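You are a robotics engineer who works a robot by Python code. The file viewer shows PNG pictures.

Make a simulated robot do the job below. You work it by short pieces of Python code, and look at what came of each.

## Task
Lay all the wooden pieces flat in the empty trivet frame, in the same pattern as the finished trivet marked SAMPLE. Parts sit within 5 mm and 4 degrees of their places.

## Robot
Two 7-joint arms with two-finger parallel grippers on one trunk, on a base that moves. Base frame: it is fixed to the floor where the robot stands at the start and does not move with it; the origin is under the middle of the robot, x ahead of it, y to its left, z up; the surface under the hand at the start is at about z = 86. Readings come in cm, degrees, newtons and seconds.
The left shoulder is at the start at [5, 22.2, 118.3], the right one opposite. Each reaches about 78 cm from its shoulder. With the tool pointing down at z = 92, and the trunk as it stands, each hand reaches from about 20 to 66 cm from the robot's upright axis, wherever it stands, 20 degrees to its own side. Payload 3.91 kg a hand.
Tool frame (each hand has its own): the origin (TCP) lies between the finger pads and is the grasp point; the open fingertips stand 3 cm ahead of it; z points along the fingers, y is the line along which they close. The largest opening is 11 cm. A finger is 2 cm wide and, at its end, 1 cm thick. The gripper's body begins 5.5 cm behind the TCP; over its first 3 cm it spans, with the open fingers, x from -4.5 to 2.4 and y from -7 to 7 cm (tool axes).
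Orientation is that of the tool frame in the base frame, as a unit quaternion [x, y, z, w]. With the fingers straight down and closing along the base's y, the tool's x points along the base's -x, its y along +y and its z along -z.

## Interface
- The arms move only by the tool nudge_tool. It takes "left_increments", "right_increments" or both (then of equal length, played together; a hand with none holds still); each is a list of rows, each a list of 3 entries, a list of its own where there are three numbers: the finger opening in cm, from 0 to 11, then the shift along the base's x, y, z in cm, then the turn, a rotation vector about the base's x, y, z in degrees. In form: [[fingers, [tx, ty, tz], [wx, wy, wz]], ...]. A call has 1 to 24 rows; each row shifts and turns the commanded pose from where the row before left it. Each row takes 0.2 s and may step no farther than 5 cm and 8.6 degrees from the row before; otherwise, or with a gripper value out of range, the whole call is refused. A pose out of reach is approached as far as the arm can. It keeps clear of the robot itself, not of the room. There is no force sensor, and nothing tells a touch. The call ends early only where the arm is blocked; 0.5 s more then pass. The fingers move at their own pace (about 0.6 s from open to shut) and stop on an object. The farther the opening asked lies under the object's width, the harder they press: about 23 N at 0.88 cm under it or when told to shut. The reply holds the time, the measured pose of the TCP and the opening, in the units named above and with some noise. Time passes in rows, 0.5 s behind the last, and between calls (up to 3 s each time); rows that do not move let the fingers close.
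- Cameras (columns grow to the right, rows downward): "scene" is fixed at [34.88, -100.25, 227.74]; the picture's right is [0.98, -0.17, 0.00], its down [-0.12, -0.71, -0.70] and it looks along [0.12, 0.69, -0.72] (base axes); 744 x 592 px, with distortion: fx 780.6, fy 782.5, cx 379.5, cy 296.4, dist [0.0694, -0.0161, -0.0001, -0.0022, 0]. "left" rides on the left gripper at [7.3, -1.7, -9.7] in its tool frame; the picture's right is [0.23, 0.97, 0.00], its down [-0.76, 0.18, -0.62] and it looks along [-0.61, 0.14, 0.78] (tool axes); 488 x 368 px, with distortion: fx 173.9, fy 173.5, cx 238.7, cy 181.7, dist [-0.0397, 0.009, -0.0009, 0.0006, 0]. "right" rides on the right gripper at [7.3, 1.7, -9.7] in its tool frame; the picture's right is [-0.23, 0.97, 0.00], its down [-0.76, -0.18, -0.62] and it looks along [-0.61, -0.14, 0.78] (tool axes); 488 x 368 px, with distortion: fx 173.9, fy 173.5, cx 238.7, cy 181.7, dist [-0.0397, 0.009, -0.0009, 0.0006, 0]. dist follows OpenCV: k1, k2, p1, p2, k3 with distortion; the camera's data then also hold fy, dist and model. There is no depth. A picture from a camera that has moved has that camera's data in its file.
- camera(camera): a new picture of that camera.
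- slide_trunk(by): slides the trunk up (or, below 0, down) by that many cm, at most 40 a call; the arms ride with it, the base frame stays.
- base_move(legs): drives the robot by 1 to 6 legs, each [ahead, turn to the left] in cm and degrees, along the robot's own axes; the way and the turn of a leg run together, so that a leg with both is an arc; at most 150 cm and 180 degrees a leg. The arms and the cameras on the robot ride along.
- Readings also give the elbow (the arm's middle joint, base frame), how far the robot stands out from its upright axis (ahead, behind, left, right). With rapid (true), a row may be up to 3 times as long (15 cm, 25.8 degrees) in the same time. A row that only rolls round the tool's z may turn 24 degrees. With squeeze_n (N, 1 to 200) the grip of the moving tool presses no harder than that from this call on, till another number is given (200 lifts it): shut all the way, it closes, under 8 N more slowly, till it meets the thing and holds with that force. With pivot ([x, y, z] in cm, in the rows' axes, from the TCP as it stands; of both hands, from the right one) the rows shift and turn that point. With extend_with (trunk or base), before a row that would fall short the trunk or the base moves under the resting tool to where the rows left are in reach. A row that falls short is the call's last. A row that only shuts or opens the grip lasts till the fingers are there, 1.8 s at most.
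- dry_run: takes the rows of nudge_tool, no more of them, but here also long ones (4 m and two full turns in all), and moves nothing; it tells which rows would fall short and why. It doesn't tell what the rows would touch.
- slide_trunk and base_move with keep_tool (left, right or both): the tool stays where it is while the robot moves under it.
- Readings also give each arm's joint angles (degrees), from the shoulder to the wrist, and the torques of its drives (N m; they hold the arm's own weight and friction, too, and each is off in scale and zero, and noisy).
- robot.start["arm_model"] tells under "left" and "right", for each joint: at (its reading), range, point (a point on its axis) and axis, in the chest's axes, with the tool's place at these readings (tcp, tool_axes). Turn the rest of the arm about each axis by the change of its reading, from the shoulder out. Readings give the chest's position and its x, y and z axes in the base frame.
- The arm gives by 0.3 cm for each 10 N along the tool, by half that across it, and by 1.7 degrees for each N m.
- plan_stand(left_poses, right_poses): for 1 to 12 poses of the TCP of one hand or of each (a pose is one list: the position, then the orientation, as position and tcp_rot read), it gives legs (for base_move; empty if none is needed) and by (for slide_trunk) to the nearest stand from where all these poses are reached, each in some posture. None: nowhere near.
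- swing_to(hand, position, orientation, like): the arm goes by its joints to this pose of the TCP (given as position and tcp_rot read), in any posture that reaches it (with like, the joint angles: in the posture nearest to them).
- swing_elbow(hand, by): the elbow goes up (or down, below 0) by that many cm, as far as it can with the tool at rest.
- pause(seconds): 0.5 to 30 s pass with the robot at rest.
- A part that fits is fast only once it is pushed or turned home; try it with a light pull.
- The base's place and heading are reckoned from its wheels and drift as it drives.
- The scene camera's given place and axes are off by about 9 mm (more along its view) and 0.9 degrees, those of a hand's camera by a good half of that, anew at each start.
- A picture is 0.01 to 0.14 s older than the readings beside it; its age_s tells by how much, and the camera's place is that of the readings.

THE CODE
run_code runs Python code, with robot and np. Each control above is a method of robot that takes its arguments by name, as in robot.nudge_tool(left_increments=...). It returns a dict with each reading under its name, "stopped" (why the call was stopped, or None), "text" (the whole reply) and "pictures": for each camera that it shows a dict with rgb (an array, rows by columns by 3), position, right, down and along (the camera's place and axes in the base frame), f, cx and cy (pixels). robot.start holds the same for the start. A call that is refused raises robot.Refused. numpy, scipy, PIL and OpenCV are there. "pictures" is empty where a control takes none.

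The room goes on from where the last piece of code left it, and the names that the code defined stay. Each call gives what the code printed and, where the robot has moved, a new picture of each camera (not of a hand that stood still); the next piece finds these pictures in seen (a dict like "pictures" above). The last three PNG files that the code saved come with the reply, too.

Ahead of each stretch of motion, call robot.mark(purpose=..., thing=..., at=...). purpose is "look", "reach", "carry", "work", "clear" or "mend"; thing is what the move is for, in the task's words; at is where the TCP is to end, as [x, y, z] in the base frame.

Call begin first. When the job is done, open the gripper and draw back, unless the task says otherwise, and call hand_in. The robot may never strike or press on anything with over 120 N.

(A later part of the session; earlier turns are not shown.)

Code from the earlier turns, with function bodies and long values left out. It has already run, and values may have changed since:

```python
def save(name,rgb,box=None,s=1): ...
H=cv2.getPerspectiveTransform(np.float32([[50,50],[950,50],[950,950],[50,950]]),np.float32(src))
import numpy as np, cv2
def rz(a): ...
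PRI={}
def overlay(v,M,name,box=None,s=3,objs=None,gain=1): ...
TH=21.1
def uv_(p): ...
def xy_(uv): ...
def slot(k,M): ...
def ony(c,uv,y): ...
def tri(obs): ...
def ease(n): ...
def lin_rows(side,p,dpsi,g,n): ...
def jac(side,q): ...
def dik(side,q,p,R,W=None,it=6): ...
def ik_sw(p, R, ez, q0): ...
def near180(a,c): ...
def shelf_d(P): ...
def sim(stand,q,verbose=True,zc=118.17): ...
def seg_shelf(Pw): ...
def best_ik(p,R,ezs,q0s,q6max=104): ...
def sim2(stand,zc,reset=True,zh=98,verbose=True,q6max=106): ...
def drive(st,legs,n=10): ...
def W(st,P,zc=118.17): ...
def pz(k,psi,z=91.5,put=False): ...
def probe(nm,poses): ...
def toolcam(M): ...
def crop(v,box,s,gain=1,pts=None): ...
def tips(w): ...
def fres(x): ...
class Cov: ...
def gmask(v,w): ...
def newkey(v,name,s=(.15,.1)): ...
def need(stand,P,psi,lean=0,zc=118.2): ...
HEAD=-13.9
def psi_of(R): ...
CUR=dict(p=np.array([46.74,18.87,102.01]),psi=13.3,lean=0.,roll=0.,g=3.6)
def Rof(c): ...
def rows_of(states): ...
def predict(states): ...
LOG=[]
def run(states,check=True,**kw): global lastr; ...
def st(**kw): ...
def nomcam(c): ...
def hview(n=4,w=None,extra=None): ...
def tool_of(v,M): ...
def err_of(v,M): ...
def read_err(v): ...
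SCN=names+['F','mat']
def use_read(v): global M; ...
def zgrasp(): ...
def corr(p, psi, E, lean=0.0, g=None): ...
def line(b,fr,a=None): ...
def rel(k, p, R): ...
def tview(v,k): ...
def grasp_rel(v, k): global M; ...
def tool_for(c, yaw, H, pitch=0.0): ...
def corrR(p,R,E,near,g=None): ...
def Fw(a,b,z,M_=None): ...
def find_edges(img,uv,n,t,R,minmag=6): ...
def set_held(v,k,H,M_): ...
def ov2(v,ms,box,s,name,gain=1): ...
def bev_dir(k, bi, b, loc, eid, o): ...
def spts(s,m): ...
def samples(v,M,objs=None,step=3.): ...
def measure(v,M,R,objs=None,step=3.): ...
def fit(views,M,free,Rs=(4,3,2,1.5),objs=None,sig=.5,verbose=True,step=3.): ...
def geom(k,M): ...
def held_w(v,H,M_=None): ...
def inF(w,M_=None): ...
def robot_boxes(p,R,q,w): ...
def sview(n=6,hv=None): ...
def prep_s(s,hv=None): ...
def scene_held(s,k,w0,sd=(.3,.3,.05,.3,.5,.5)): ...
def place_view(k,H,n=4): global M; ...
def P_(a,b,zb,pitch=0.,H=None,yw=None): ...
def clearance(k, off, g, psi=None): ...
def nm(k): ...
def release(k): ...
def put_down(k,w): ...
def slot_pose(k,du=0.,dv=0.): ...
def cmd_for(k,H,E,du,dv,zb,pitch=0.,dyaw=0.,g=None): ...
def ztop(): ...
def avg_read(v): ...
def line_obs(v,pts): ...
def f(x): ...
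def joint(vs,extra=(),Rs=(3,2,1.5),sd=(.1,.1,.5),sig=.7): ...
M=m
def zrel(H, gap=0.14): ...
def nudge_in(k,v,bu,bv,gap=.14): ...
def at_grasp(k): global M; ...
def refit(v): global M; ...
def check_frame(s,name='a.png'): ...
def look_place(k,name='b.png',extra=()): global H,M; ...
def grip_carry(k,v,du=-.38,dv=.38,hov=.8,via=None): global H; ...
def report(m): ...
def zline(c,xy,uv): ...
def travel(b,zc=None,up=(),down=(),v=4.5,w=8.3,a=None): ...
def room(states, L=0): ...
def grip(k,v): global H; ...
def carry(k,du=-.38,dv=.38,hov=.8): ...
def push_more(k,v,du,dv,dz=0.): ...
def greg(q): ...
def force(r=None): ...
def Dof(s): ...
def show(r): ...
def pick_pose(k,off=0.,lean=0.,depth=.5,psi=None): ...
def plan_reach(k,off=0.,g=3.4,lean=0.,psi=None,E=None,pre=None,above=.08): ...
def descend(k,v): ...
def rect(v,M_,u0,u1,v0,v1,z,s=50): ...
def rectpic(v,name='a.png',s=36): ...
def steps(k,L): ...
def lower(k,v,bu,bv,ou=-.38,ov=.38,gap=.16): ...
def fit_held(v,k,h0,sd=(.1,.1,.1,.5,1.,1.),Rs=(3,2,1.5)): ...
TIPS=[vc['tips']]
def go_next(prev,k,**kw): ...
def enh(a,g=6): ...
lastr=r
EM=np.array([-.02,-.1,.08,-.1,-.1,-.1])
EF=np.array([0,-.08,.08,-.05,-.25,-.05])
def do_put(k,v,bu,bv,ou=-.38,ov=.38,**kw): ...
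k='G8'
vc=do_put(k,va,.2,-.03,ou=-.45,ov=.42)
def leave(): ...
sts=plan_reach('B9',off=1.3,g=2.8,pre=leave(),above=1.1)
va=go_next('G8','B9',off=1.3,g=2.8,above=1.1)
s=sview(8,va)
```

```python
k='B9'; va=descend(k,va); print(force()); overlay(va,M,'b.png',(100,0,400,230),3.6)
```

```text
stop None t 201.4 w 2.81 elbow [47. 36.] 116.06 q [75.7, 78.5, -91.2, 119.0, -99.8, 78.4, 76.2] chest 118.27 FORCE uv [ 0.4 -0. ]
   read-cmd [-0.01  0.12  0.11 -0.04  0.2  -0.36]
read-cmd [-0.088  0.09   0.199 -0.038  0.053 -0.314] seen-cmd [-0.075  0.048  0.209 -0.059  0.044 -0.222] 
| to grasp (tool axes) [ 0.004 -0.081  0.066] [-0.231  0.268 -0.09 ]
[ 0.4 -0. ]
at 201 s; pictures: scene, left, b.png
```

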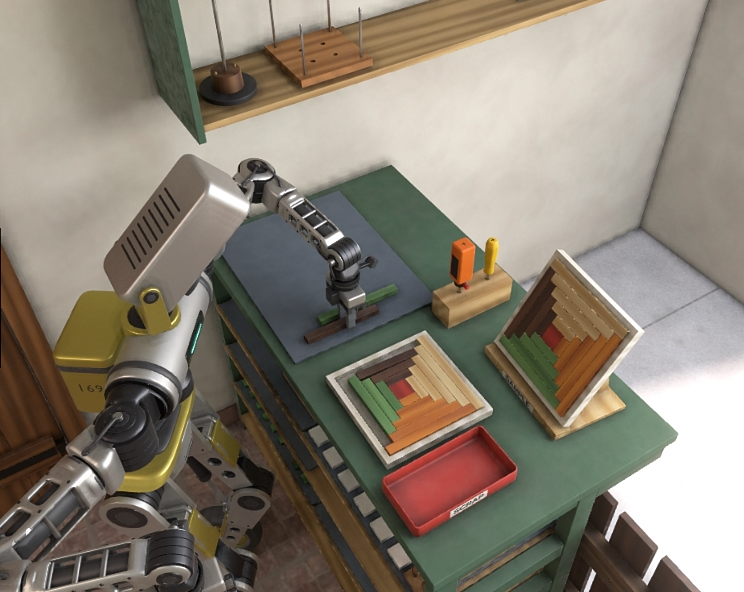

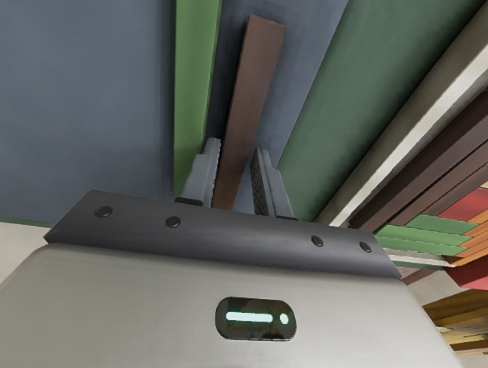

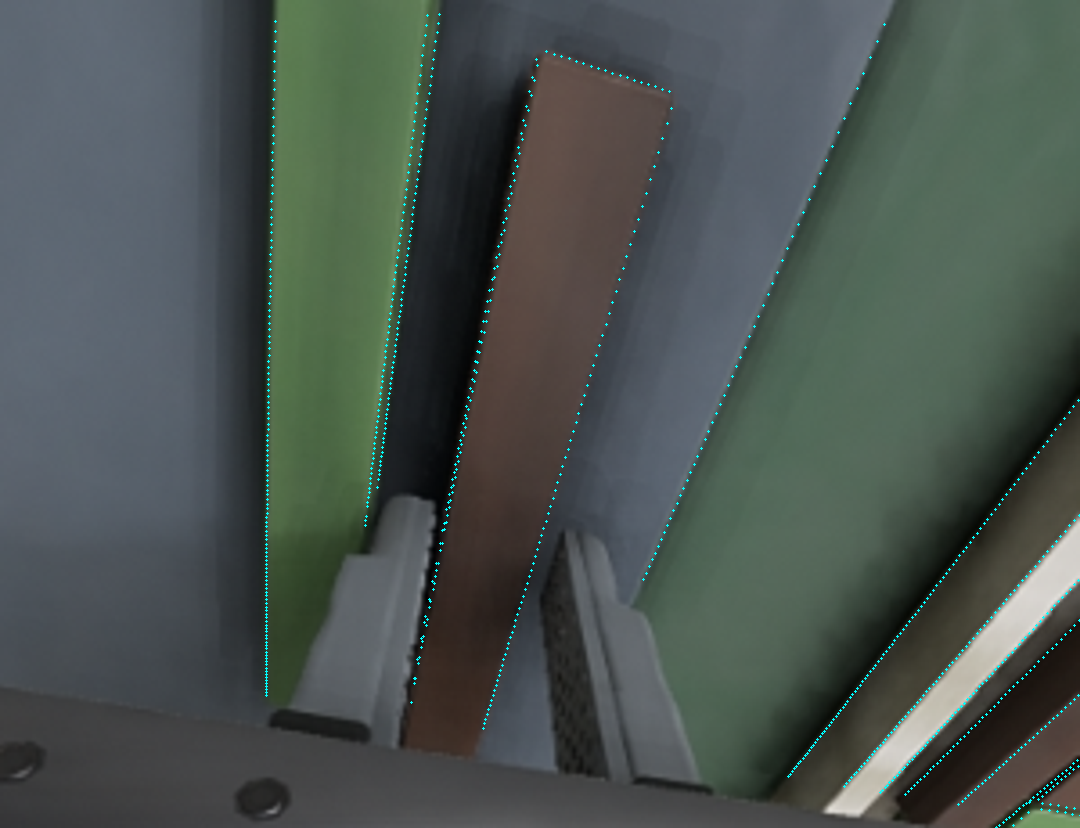

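```python
v2=grip(k,va); vb=carry(k,-.4,.95,.7); rectpic(vb,'a.png')
```

```text
stop None t 201.9 w 2.07 elbow [47. 36.] 116.06 q [75.7, 78.4, -91.2, 118.8, -99.7, 78.4, 76.1] chest 118.27 FORCE uv [0. 0.]
   read-cmd [ 0.04  0.12  0.1  -0.04  0.2  -0.36]
in tool [-1.281  0.022  3.345 -0.451  0.399  0.284] depth 0.43
room [11.   7.6 12.3 46.7]
pred {'q': array([ 81.,  51., -88., 102., -96.,  86.,  86.]), 'margin': array([89., 68., 56., 24., 64., 28., 86.]), 'shelf': np.float64(12.7)}
stop None t 203.9 w 2.07 elbow [53. 24.] 115.35 q [80.7, 51.9, -88.7, 102.0, -96.2, 85.4, 85.5] chest 118.35 FORCE uv [ 0.1 -0.2]
   read-cmd [ 0.01  0.22 -0.16 -0.13 -0.08 -0.21]
held change [ 0.003  0.013 -0.004  0.009  0.     0.11 ] loose [-0.025  0.033 -0.295  0.052 -0.861 -0.356]
read-cmd [-0.024  0.161 -0.158 -0.173 -0.048 -0.221] 
seen-cmd [-0.131  0.075 -0.316 -0.137 -0.042 -0.235] med 0.23 3295 frame [ 0.022 -0.004 -0.066]
  T11 -0.06 -0.02 0.0 | O10 0.16 -0.04 0.3 | T9 -0.02 -0.10 -0.0 | O8 0.16 0.08 1.3 | T7 0.03 0.14 -0.1 | O6 0.22 -0.04 0.3 | T5 0.09 0.10 0.0 | O4 0.28 -0.07 0.4 | T3 0.19 0.04 0.1 | O2 0.29 0.07 0.2 | R2 0.21 -0.10 0.3 | B3 0.21 -0.16 0.2 | G4 0.10 -0.14 0.3 | B5 0.20 -0.02 -0.8 | G6 0.03 -0.12 0.6 | B7 0.13 0.25 -1.8 | G8 0.01 -0.05 0.4
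PIECE: du -0.51 dv 1.14 bottom over floor 1.86 roll -0.0 pitch -0.2 yaw -0.23 | tips over strips 1.41
at 204 s; pictures: scene, left, b.png, a.png
```

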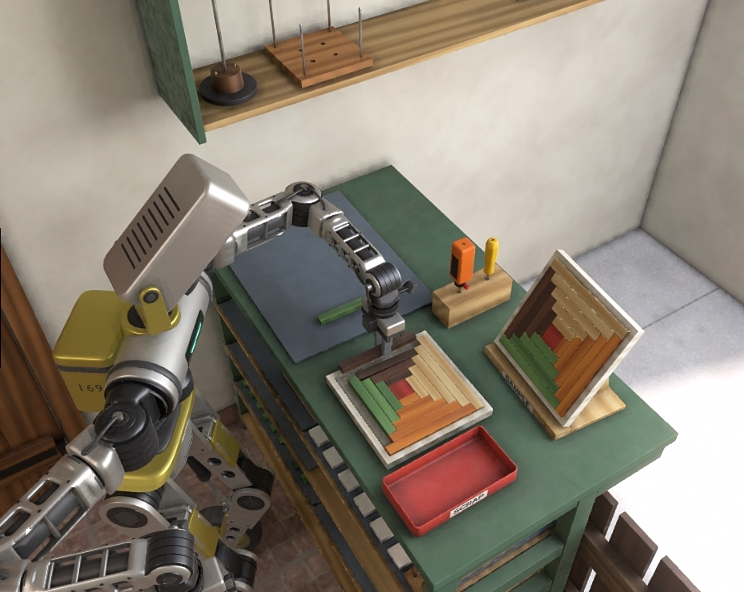

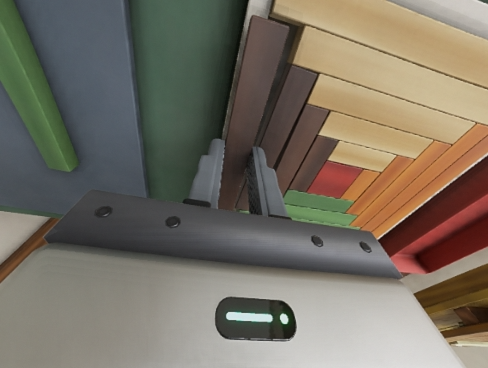

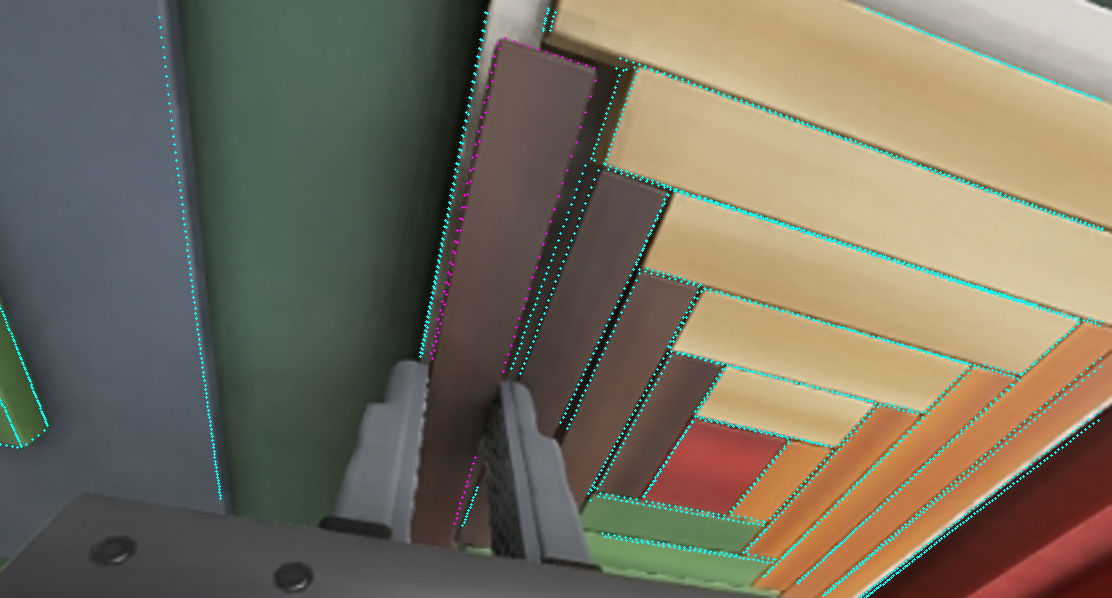

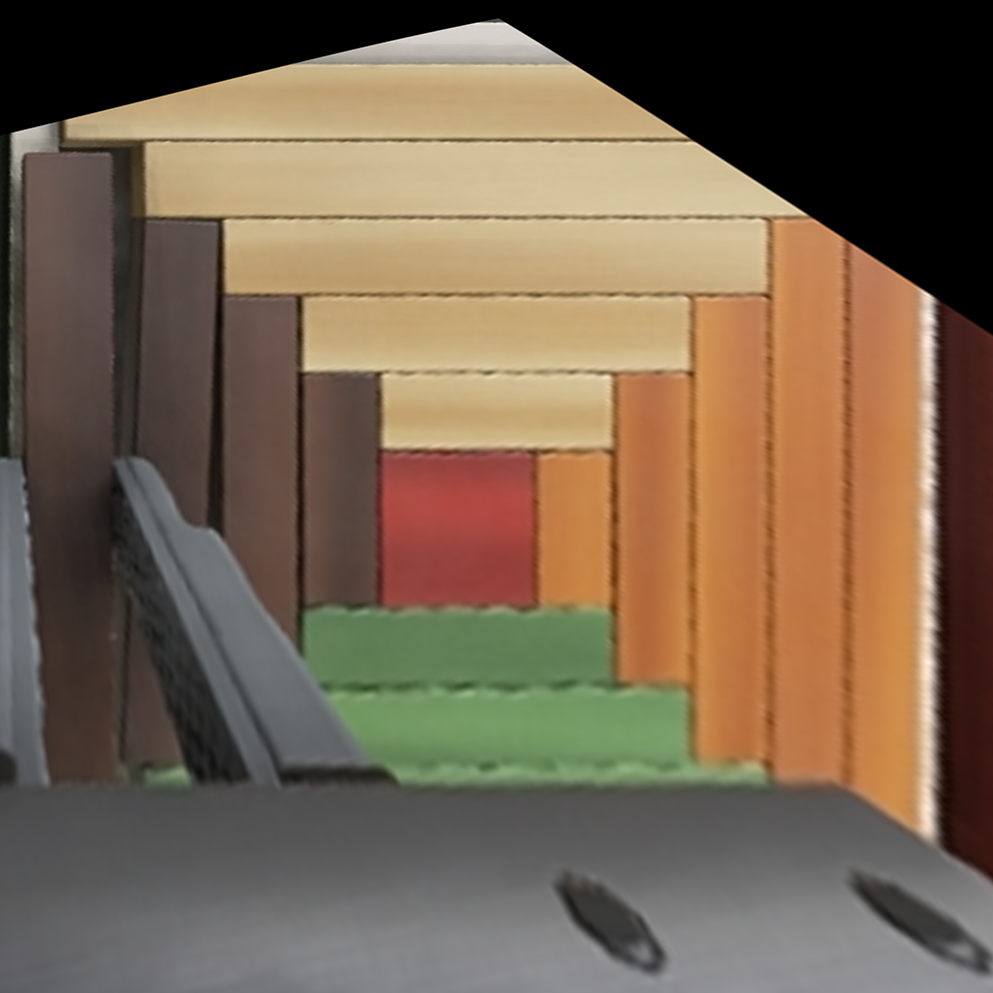

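```python
E=err_of(vb,M); E2=E*[.85,.85,.8,.6,.6,.6]+[-.08,.02,.06,0,0,-.08]; E1=(E+E2)/2; zb=M['Fd'][3]+1.13
print(E,E2)
sts=[cmd_for(k,H,E1,-.35,1.0,zb+.25),cmd_for(k,H,E1,-.25,.85,zb),cmd_for(k,H,E2,.03,.4,zb),cmd_for(k,H,E2,.03,-.12,zb)]
run(sts); vc=look_place(k); rectpic(vc,'a.png'); save('c.png',vc['scene']['rgb'],(320,325,500,475),6)
```

```text
[-0.131  0.075 -0.316 -0.137 -0.042 -0.235] [-0.191  0.084 -0.193 -0.082 -0.025 -0.221]
pred {'q': array([ 80.,  49., -89.,  98., -97.,  85.,  86.]), 'margin': array([90., 72., 58., 43., 67., 30., 86.]), 'shelf': np.float64(19.7)}
stop None t 205.1 w 2.07 elbow [53. 22.] 114.72 q [80.1, 48.8, -88.9, 98.6, -96.9, 85.1, 85.5] chest 118.35 FORCE uv [ 0.5 -3.2]
   read-cmd [-0.14  0.09 -0.03  0.17  0.32 -0.18]
held change [ 0.022  0.011 -0.004  0.006  0.006  0.07 ] loose [ 0.005  0.018 -0.161  0.018 -0.147 -0.188]
read-cmd [-0.198  0.026  0.025  0.169  0.275 -0.181] 
seen-cmd [-0.233  0.058 -0.121  0.112  0.352 -0.071] med 0.22 3031 frame [ 0.003 -0.013 -0.027]
  T11 -0.05 -0.01 0.0 | O10 0.17 -0.02 0.3 | T9 -0.01 -0.08 0.0 | O8 0.19 0.08 1.6 | T7 0.03 0.18 -0.1 | O6 0.24 -0.01 0.4 | T5 0.09 0.15 0.0 | O4 0.28 -0.04 0.4 | T3 0.19 0.08 0.2 | O2 0.29 0.10 0.3 | R2 0.19 -0.07 0.3 | B3 0.22 -0.13 0.3 | G4 0.19 -0.12 0.5 | B5 0.19 0.04 -1.1 | G6 -0.01 -0.11 0.6 | B7 0.15 0.12 -2.1 | G8 0.01 -0.05 0.4
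PIECE: du -0.02 dv -0.10 bottom over floor 1.21 roll -0.3 pitch -0.3 yaw 0.22 | tips over strips 0.75
at 205 s; pictures: scene, left, b.png, a.png, c.png
```

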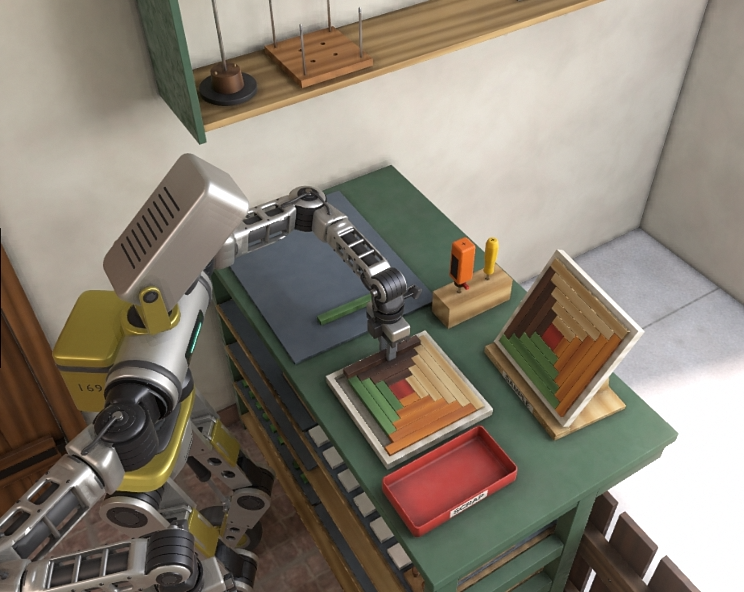

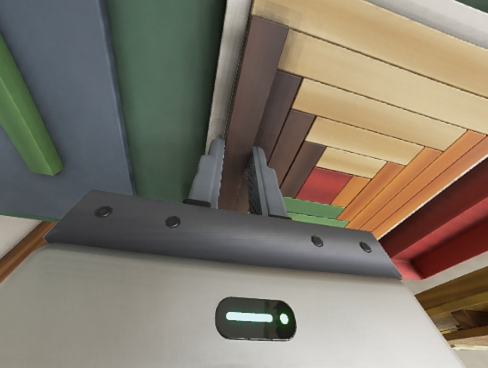

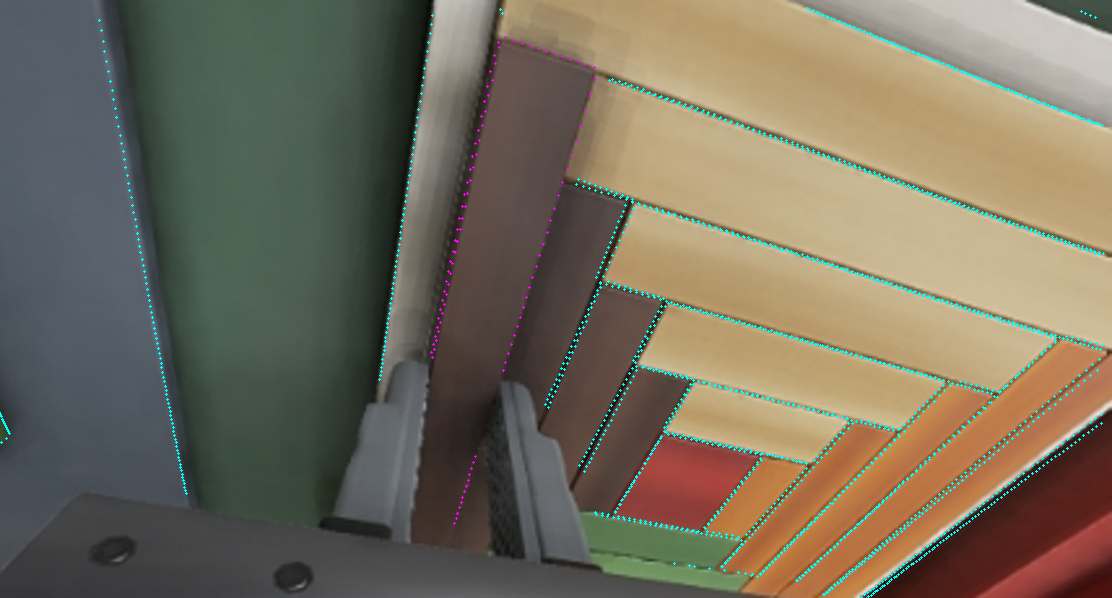

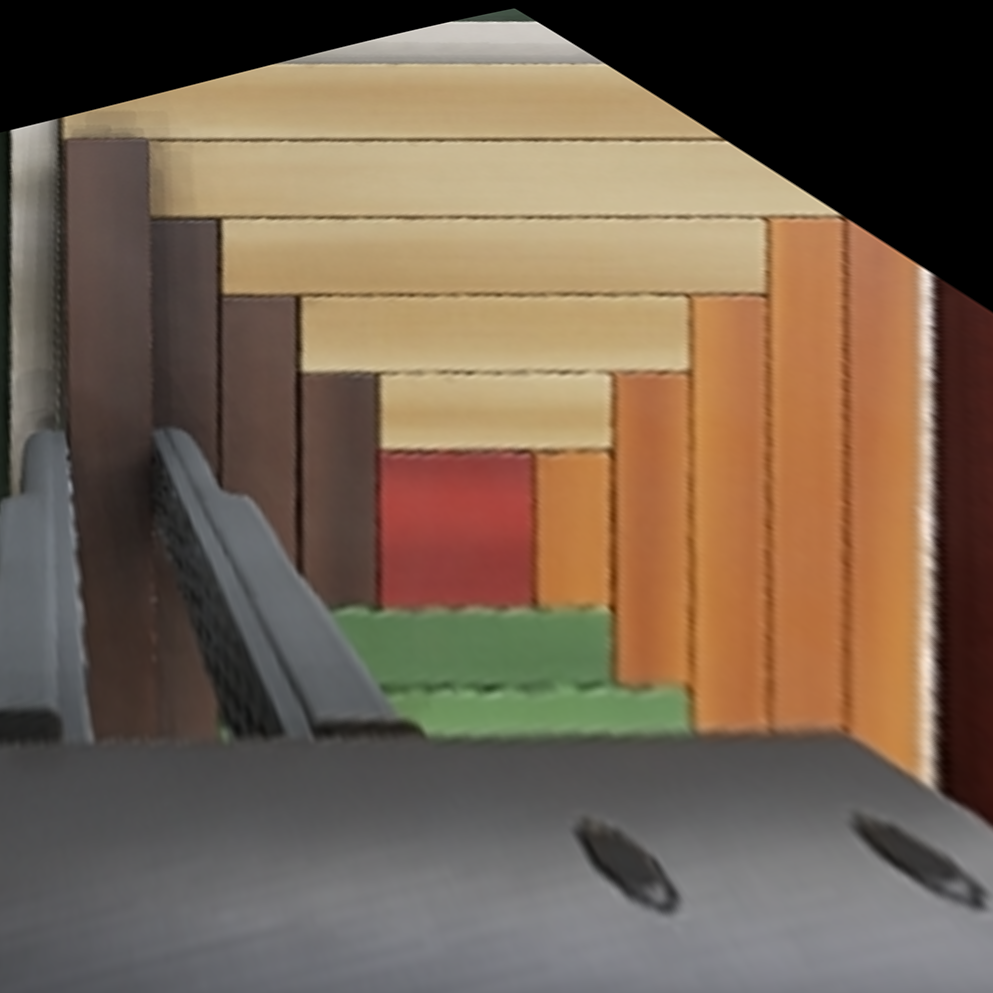

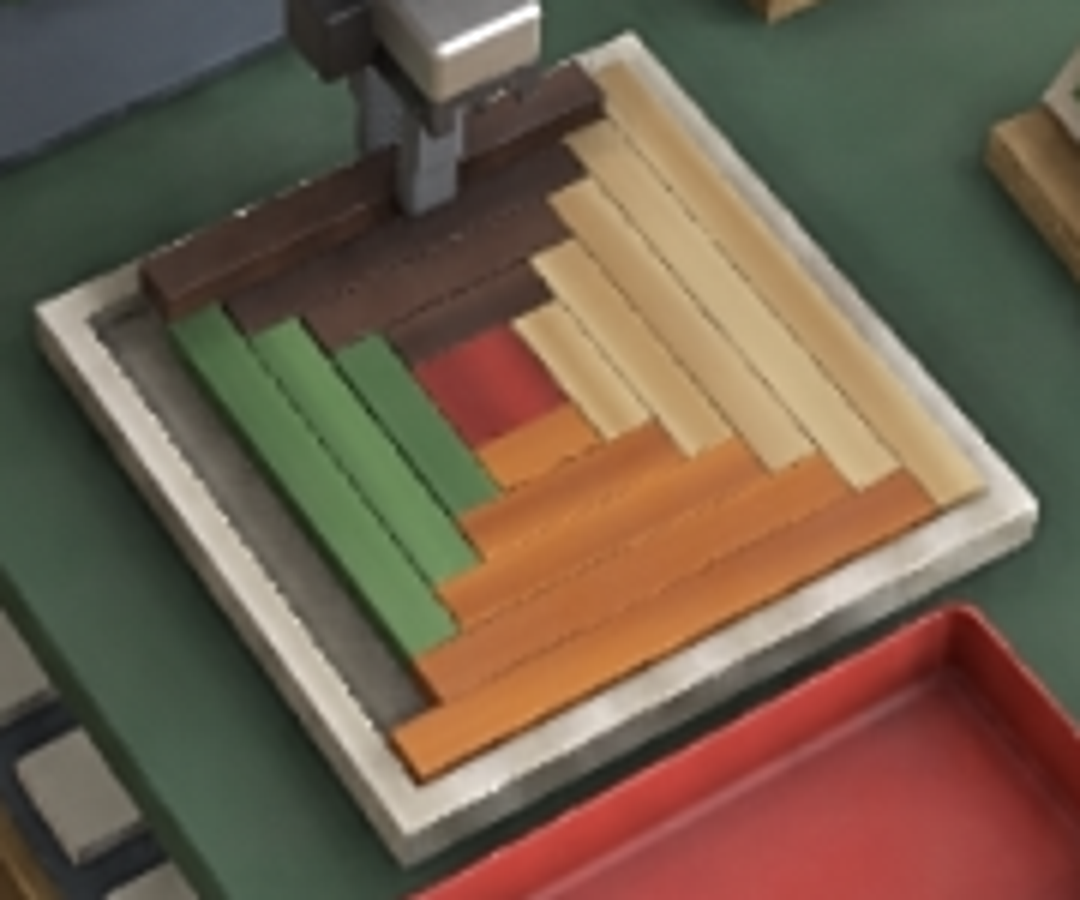

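```python
vc=steps(k,[(.03,0,-.3),(.03,.02,-.32)]); rectpic(vc,'a.png'); save('c.png',vc['scene']['rgb'],(320,325,500,475),6); print(lastr['left_joint torques'])
```

```text
stop None t 205.7 w 2.07 elbow [53. 22.] 114.72 q [79.9, 48.9, -88.8, 98.5, -97.1, 84.8, 85.3] chest 118.32 FORCE uv [ 2.3 -5. ]
   read-cmd [-0.19  0.07  0.56 -0.01  0.06 -0.07]
held change [ 0.015  0.012 -0.004  0.006  0.006 -0.039] loose [-0.004  0.018 -0.158  0.013 -0.043 -0.311]
read-cmd [-0.2    0.014  0.649 -0.028  0.016 -0.127] 
seen-cmd [-0.288  0.03   0.465 -0.017  0.067 -0.114] med 0.21 3012 frame [ 0.005 -0.002 -0.005]
  T11 -0.05 0.00 0.1 | O10 0.17 -0.01 0.4 | T9 -0.01 -0.07 0.1 | O8 0.20 0.08 1.7 | T7 0.04 0.20 -0.0 | O6 0.25 -0.00 0.5 | T5 0.10 0.16 0.0 | O4 0.28 -0.03 0.4 | T3 0.20 0.10 0.2 | O2 0.29 0.11 0.3 | R2 0.20 -0.06 0.4 | B3 0.23 -0.12 0.3 | G4 0.19 -0.12 0.6 | B5 0.19 0.05 -1.4 | G6 -0.03 -0.08 0.5 | B7 0.15 0.11 -2.0 | G8 0.01 -0.07 0.3
PIECE: du -0.02 dv -0.09 bottom over floor 1.17 roll -0.1 pitch -0.1 yaw 0.29 | tips over strips 0.72
[9.16, 0.03, 3.45, 0.54, -0.47, -1.14, -0.13]
at 206 s; pictures: scene, b.png, a.png, c.png
```

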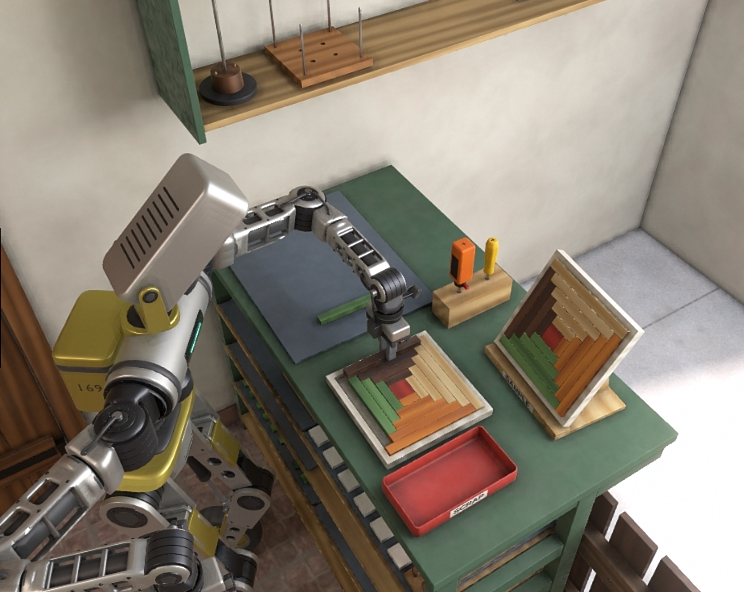

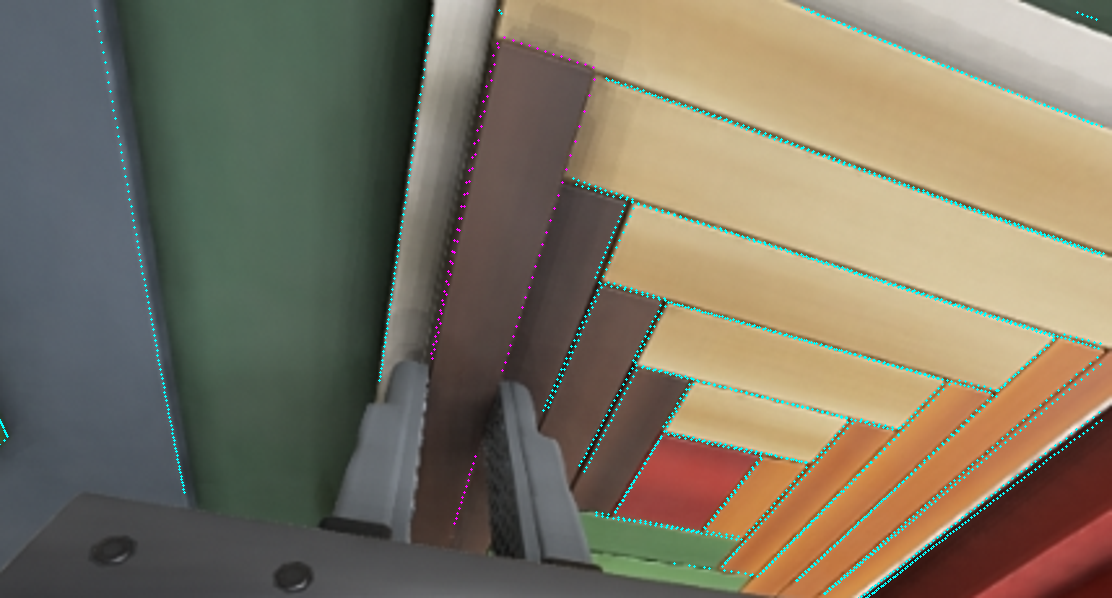

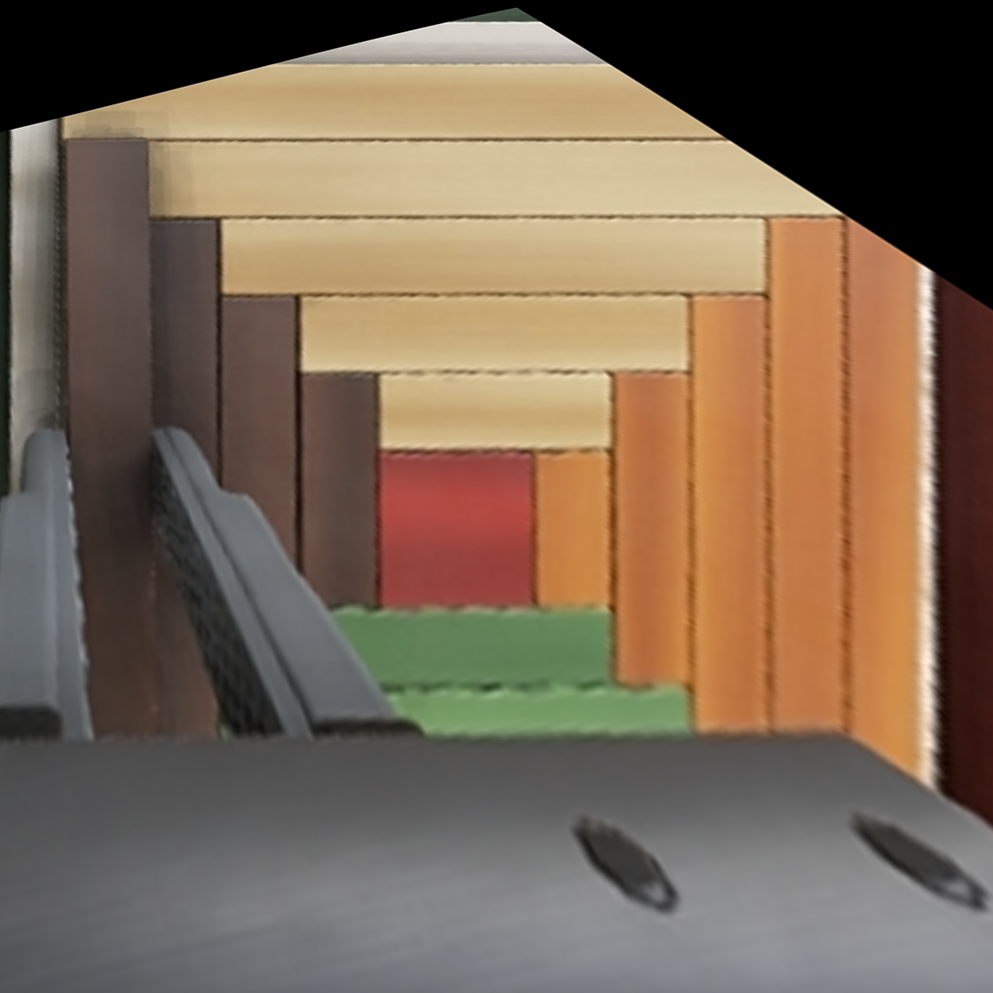

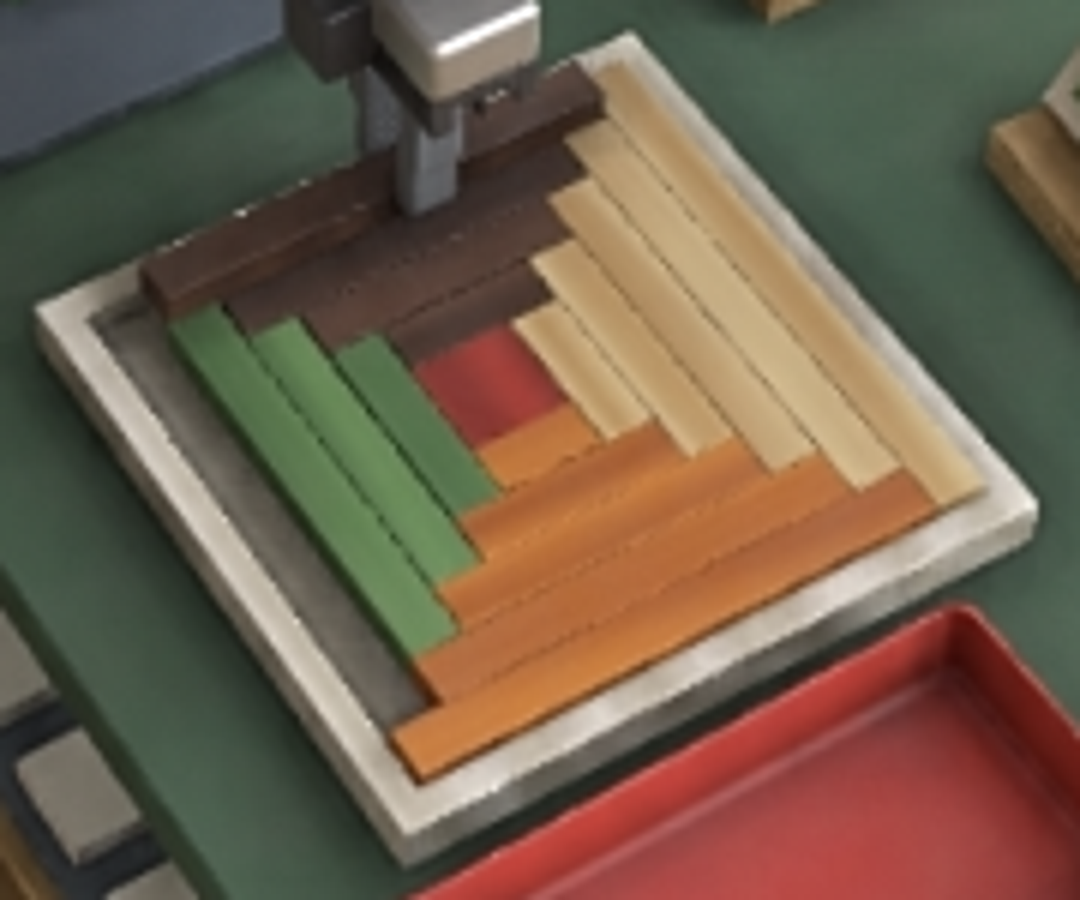

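```python
for c,r,e in LOG[-3:]: print(np.round(r['left_joint torques'],2),e.round(2),r['left_position'],r['left_width'])
def wrench(r,r0):
    q=r['left_joint angles']; tcp,R,J,ps=jac('left',q); P=tcp+R[:,2]*3.8; ax=J[3:].T
    A=np.array([np.r_[np.cross(ax[i],P-ps[i])/100,ax[i]] for i in range(7)]); d=np.array(r['left_joint torques'])-r0['left_joint torques']
    Wt=np.array([.2,.2,.3,.3,1,1,1])[:,None]; f=np.linalg.lstsq(A*Wt,d*Wt[:,0],rcond=None)[0]; Rf=rz(HEAD-M['F'][2]); return np.r_[Rf@f[:3],Rf@f[3:]].round(2)
print(wrench(LOG[-2][1],LOG[-3][1]),wrench(LOG[-1][1],LOG[-3][1]),wrench(LOG[-1][1],LOG[-2][1]))
s=sview(12,vc); s['extra']+=vc['extra']; save('a.png',s['rgb'],(335,325,435,390),11)
save('b.png',vc['rgb'],(205,0,325,120),9)
print(M['bev'] if 'bev' in M else None)
```

```text
[12.36  1.97  5.25  0.93 -0.07 -0.01 -0.12] [ 0.01  0.22 -0.16 -0.13 -0.08 -0.21] [54.68, 16.18, 93.5] 2.07
[13.28  0.54  5.36  1.24 -0.1  -0.71 -0.13] [-0.14  0.09 -0.03  0.17  0.32 -0.18] [55.53, 15.06, 92.78] 2.07
[ 9.16  0.03  3.45  0.54 -0.47 -1.14 -0.13] [-0.19  0.07  0.56 -0.01  0.06 -0.07] [55.53, 15.08, 92.75] 2.07
[-0.23 -3.8  -0.84  0.19 -0.16 -0.02] [  1.53  -6.38 -10.82   0.37  -0.13  -0.01] [ 1.75 -2.58 -9.98  0.18  0.02  0.  ]
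[0.048 0.128]
at 206 s; pictures: a.png, b.png
```

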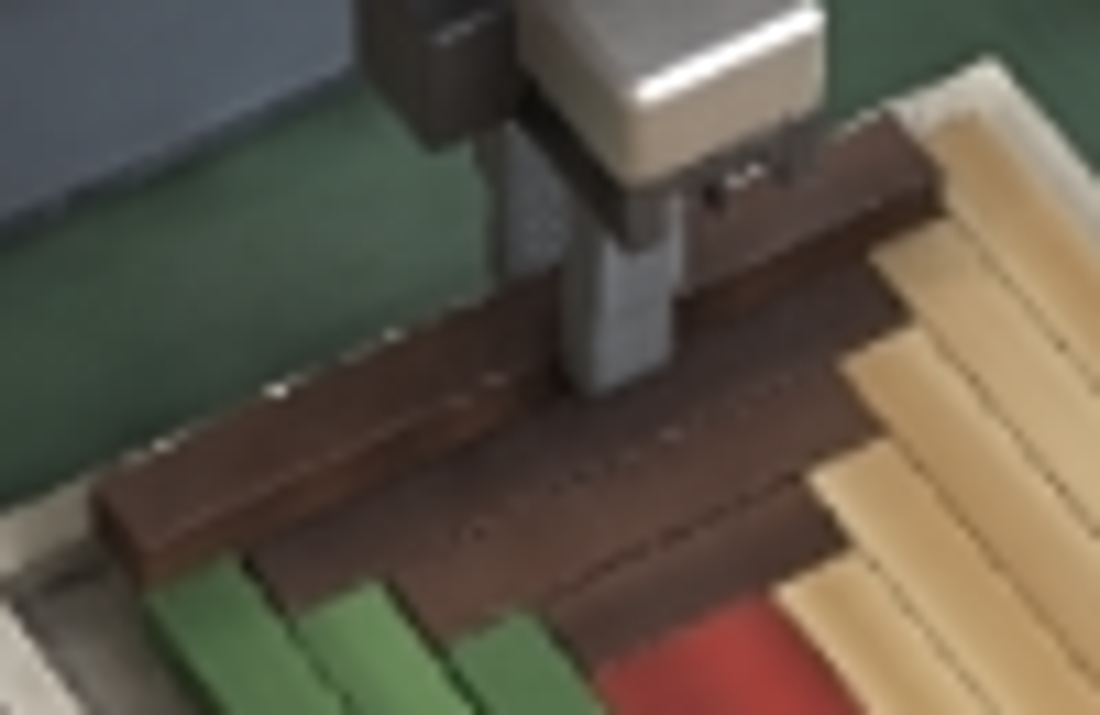

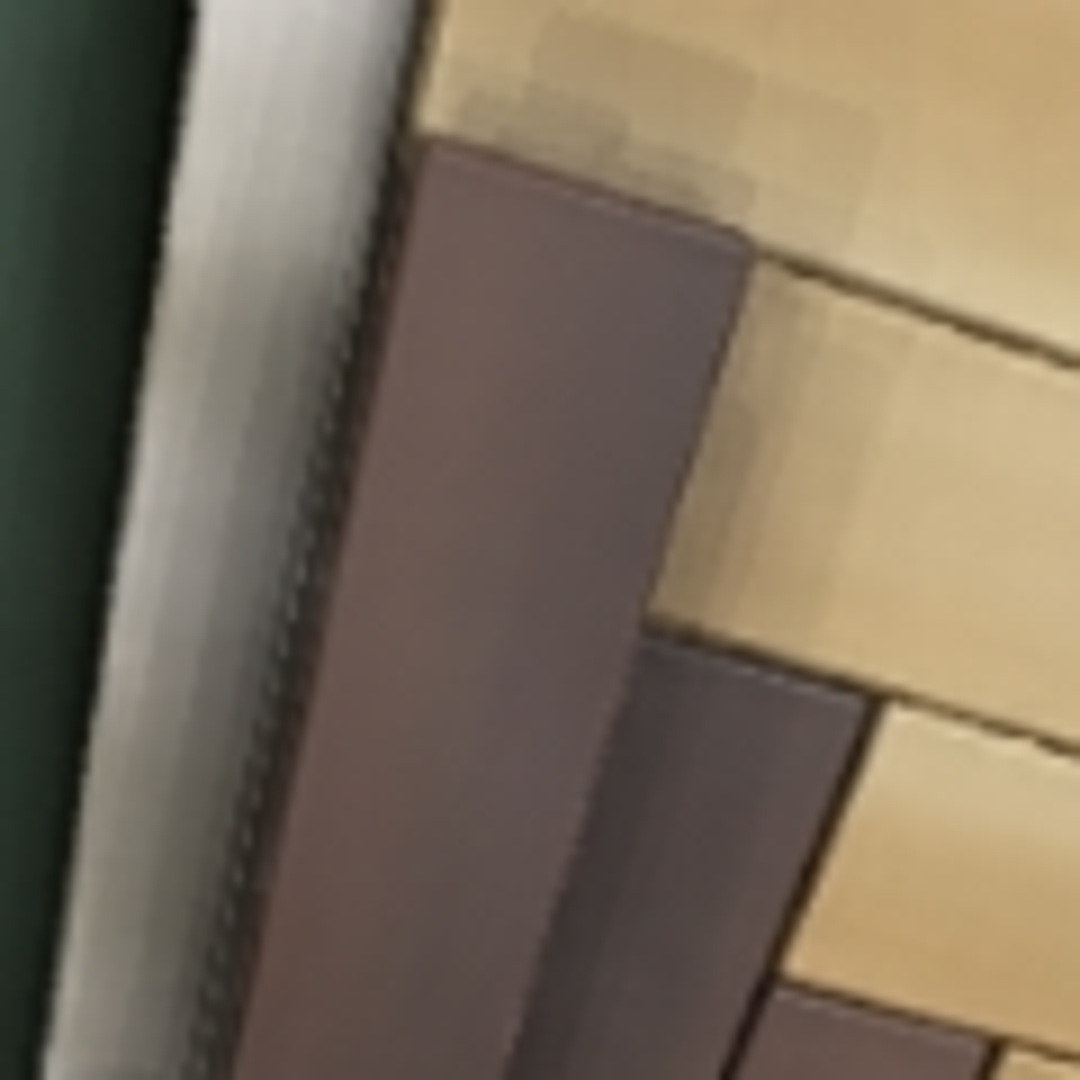

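```python
r_free=LOG[-3][1]
vc=steps(k,[(-.07,.11,0)]); print(wrench(lastr,r_free)); save('c.png',vc['scene']['rgb'],(335,325,435,390),11)
```

```text
stop None t 206.4 w 2.07 elbow [53. 22.] 114.13 q [79.5, 49.0, -89.1, 98.5, -97.3, 84.2, 85.0] chest 118.33 FORCE uv [ 0.6 -2.1]
   read-cmd [-0.15  0.04  0.   -0.15  0.15 -0.42]
held change [ 0.073 -0.003  0.001 -0.002  0.003 -0.017] loose [ 0.075 -0.004  0.023 -0.007  0.156 -0.002]
read-cmd [-0.236  0.017  0.034 -0.074  0.214 -0.425] 
seen-cmd [-0.198  0.033 -0.141 -0.208  0.208 -0.349] med 0.22 2906 frame [-0.003  0.001 -0.033]
  T11 -0.05 -0.01 0.2 | O10 0.18 0.01 0.4 | T9 -0.01 -0.06 0.1 | O8 0.21 0.07 1.8 | T7 0.04 0.21 0.0 | O6 0.25 -0.01 0.5 | T5 0.10 0.17 0.1 | O4 0.28 -0.03 0.4 | T3 0.20 0.10 0.2 | O2 0.29 0.12 0.3 | R2 0.21 -0.05 0.4 | B3 0.23 -0.10 0.4 | G4 0.22 -0.11 0.8 | B5 0.20 0.04 -1.5 | G6 -0.02 -0.08 0.5 | B7 0.14 0.10 -1.7 | G8 0.01 -0.11 0.3
PIECE: du 0.04 dv -0.00 bottom over floor 0.56 roll 0.0 pitch -0.3 yaw 0.06 | tips over strips 0.11
[ 1.95 -6.69 -1.18  1.1   0.32  0.08]
at 206 s; pictures: scene, left, b.png, c.png
```

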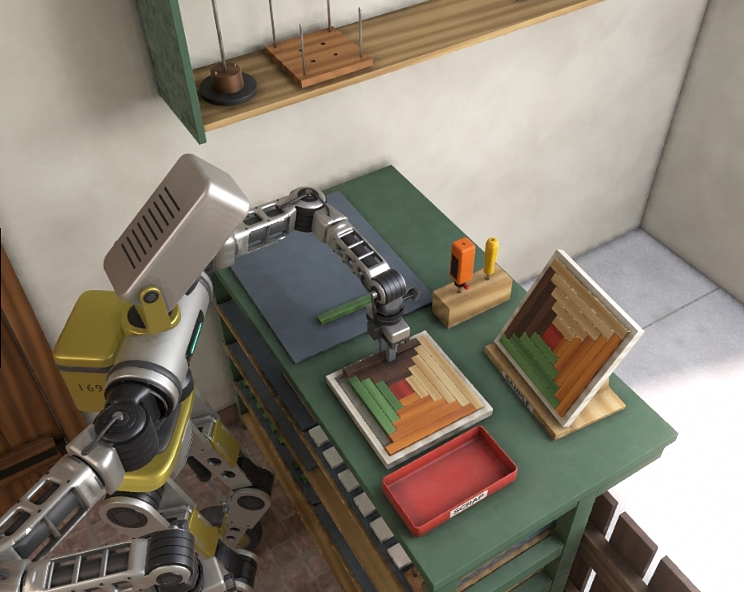

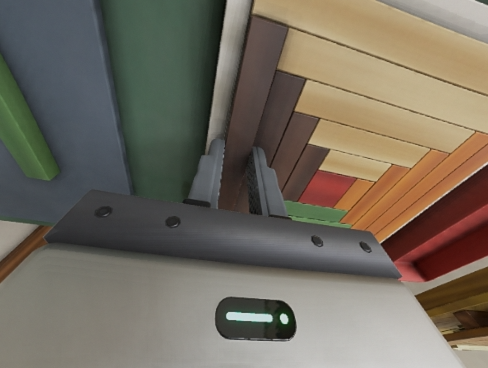

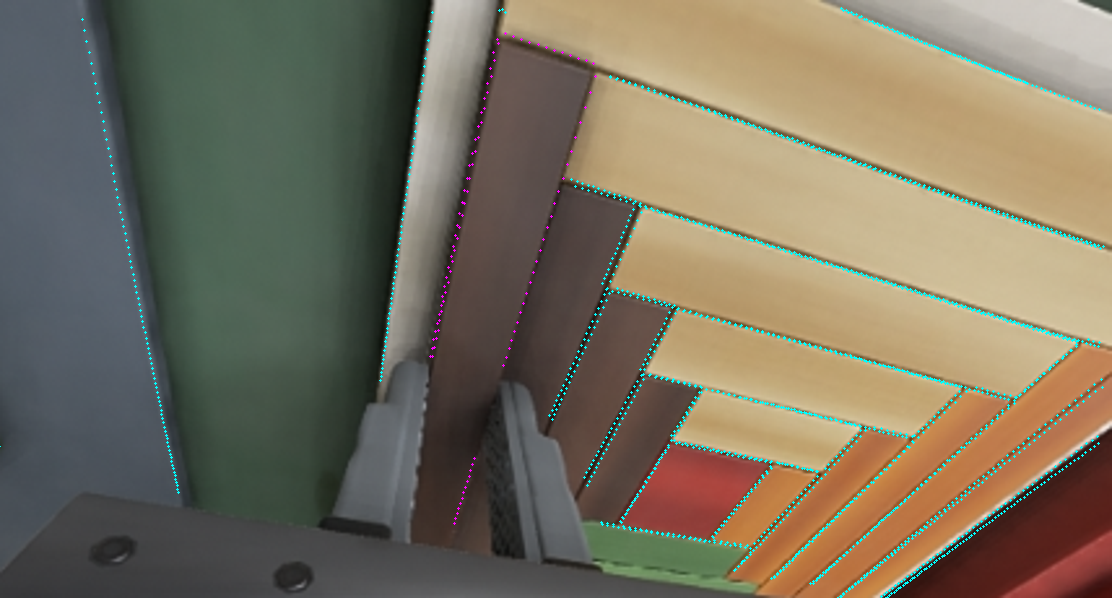

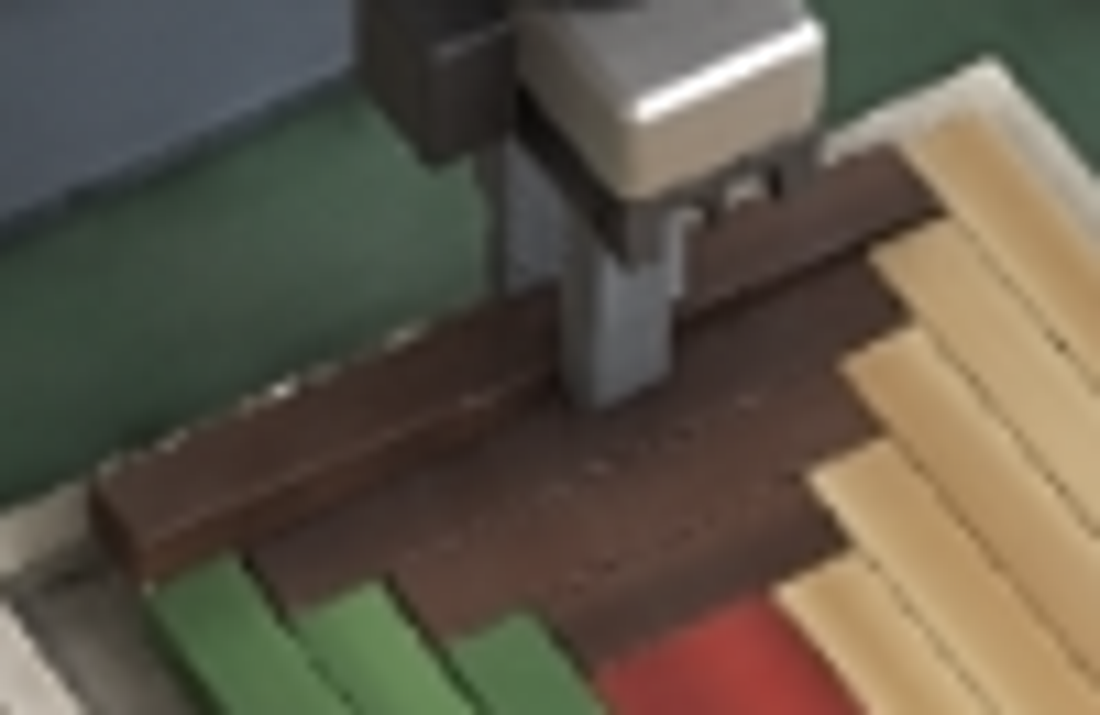

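```python
def fitW(v,k,s=None,w0=None,show=True,box=(335,325,435,390)):
    global M
    s=s or sview(12,v); hv=dict(v); hv['extra']=[]; key=k+'@W'; objs=list(SCN)+[key]; hv['objs']=objs; s=dict(s); s['objs']=objs
    m=dict(M); m[key]=np.array(held_w(v,H) if w0 is None else w0,float); PRI[key]=(m[key].copy(),np.array([.3,.3,.4,1.5,4,1.5]))
    m=fit([hv,s],m,[key],Rs=(3,2,1.5,1.2),objs=[key],verbose=False,sig=.5,step=1.); w=m[key]; PRI.pop(key)
    c,R,h=geom(key,m)[0]; a,b,y=slot_pose(k)
    for e in(-1,1):
        for sd in(-1,1):
            p=c+R@[e*h[0],sd*h[1],-h[2]]; q=(p-np.r_[M['F'][:2],M['Fd'][3]])@rz(M['F'][2]); print('bottom corner',q.round(2))
    print(w,fit.sd[key],fit.med,fit.n)
    if show: overlay(s,m,'a.png',box,11); overlay(hv,m,'b.png',(170,0,330,220),5)
    return w,s
w0=held_w(vc,H); print(w0)
for dp in (3.2,-3.2):
    w1=w0.copy(); w1[4]+=dp; w1[2]+=.08
    c,R,h=geom('B9@W',{**M,'B9@W':w1})[0]; far=max([c+R@[e*h[0],0,0] for e in(-1,1)],key=lambda p:uv_(p[:2])[0])
    if far[2]<c[2]: break
wB,sB=fitW(vc,k,w0=w1)
```

```text
[  54.251   14.684   88.718    0.043   -0.26  -158.987]
bottom corner [ 9.88 12.01  0.19]
bottom corner [9.86 9.87 0.19]
bottom corner [-9.83 12.2   1.24]
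bottom corner [-9.85 10.07  1.24]
[  54.252   14.725   88.869    0.002   -3.032 -159.613] [0.014 0.013 0.042 1.017 0.389 0.11 ] 0.24351181486918927 237
at 206 s; pictures: a.png, b.png
```

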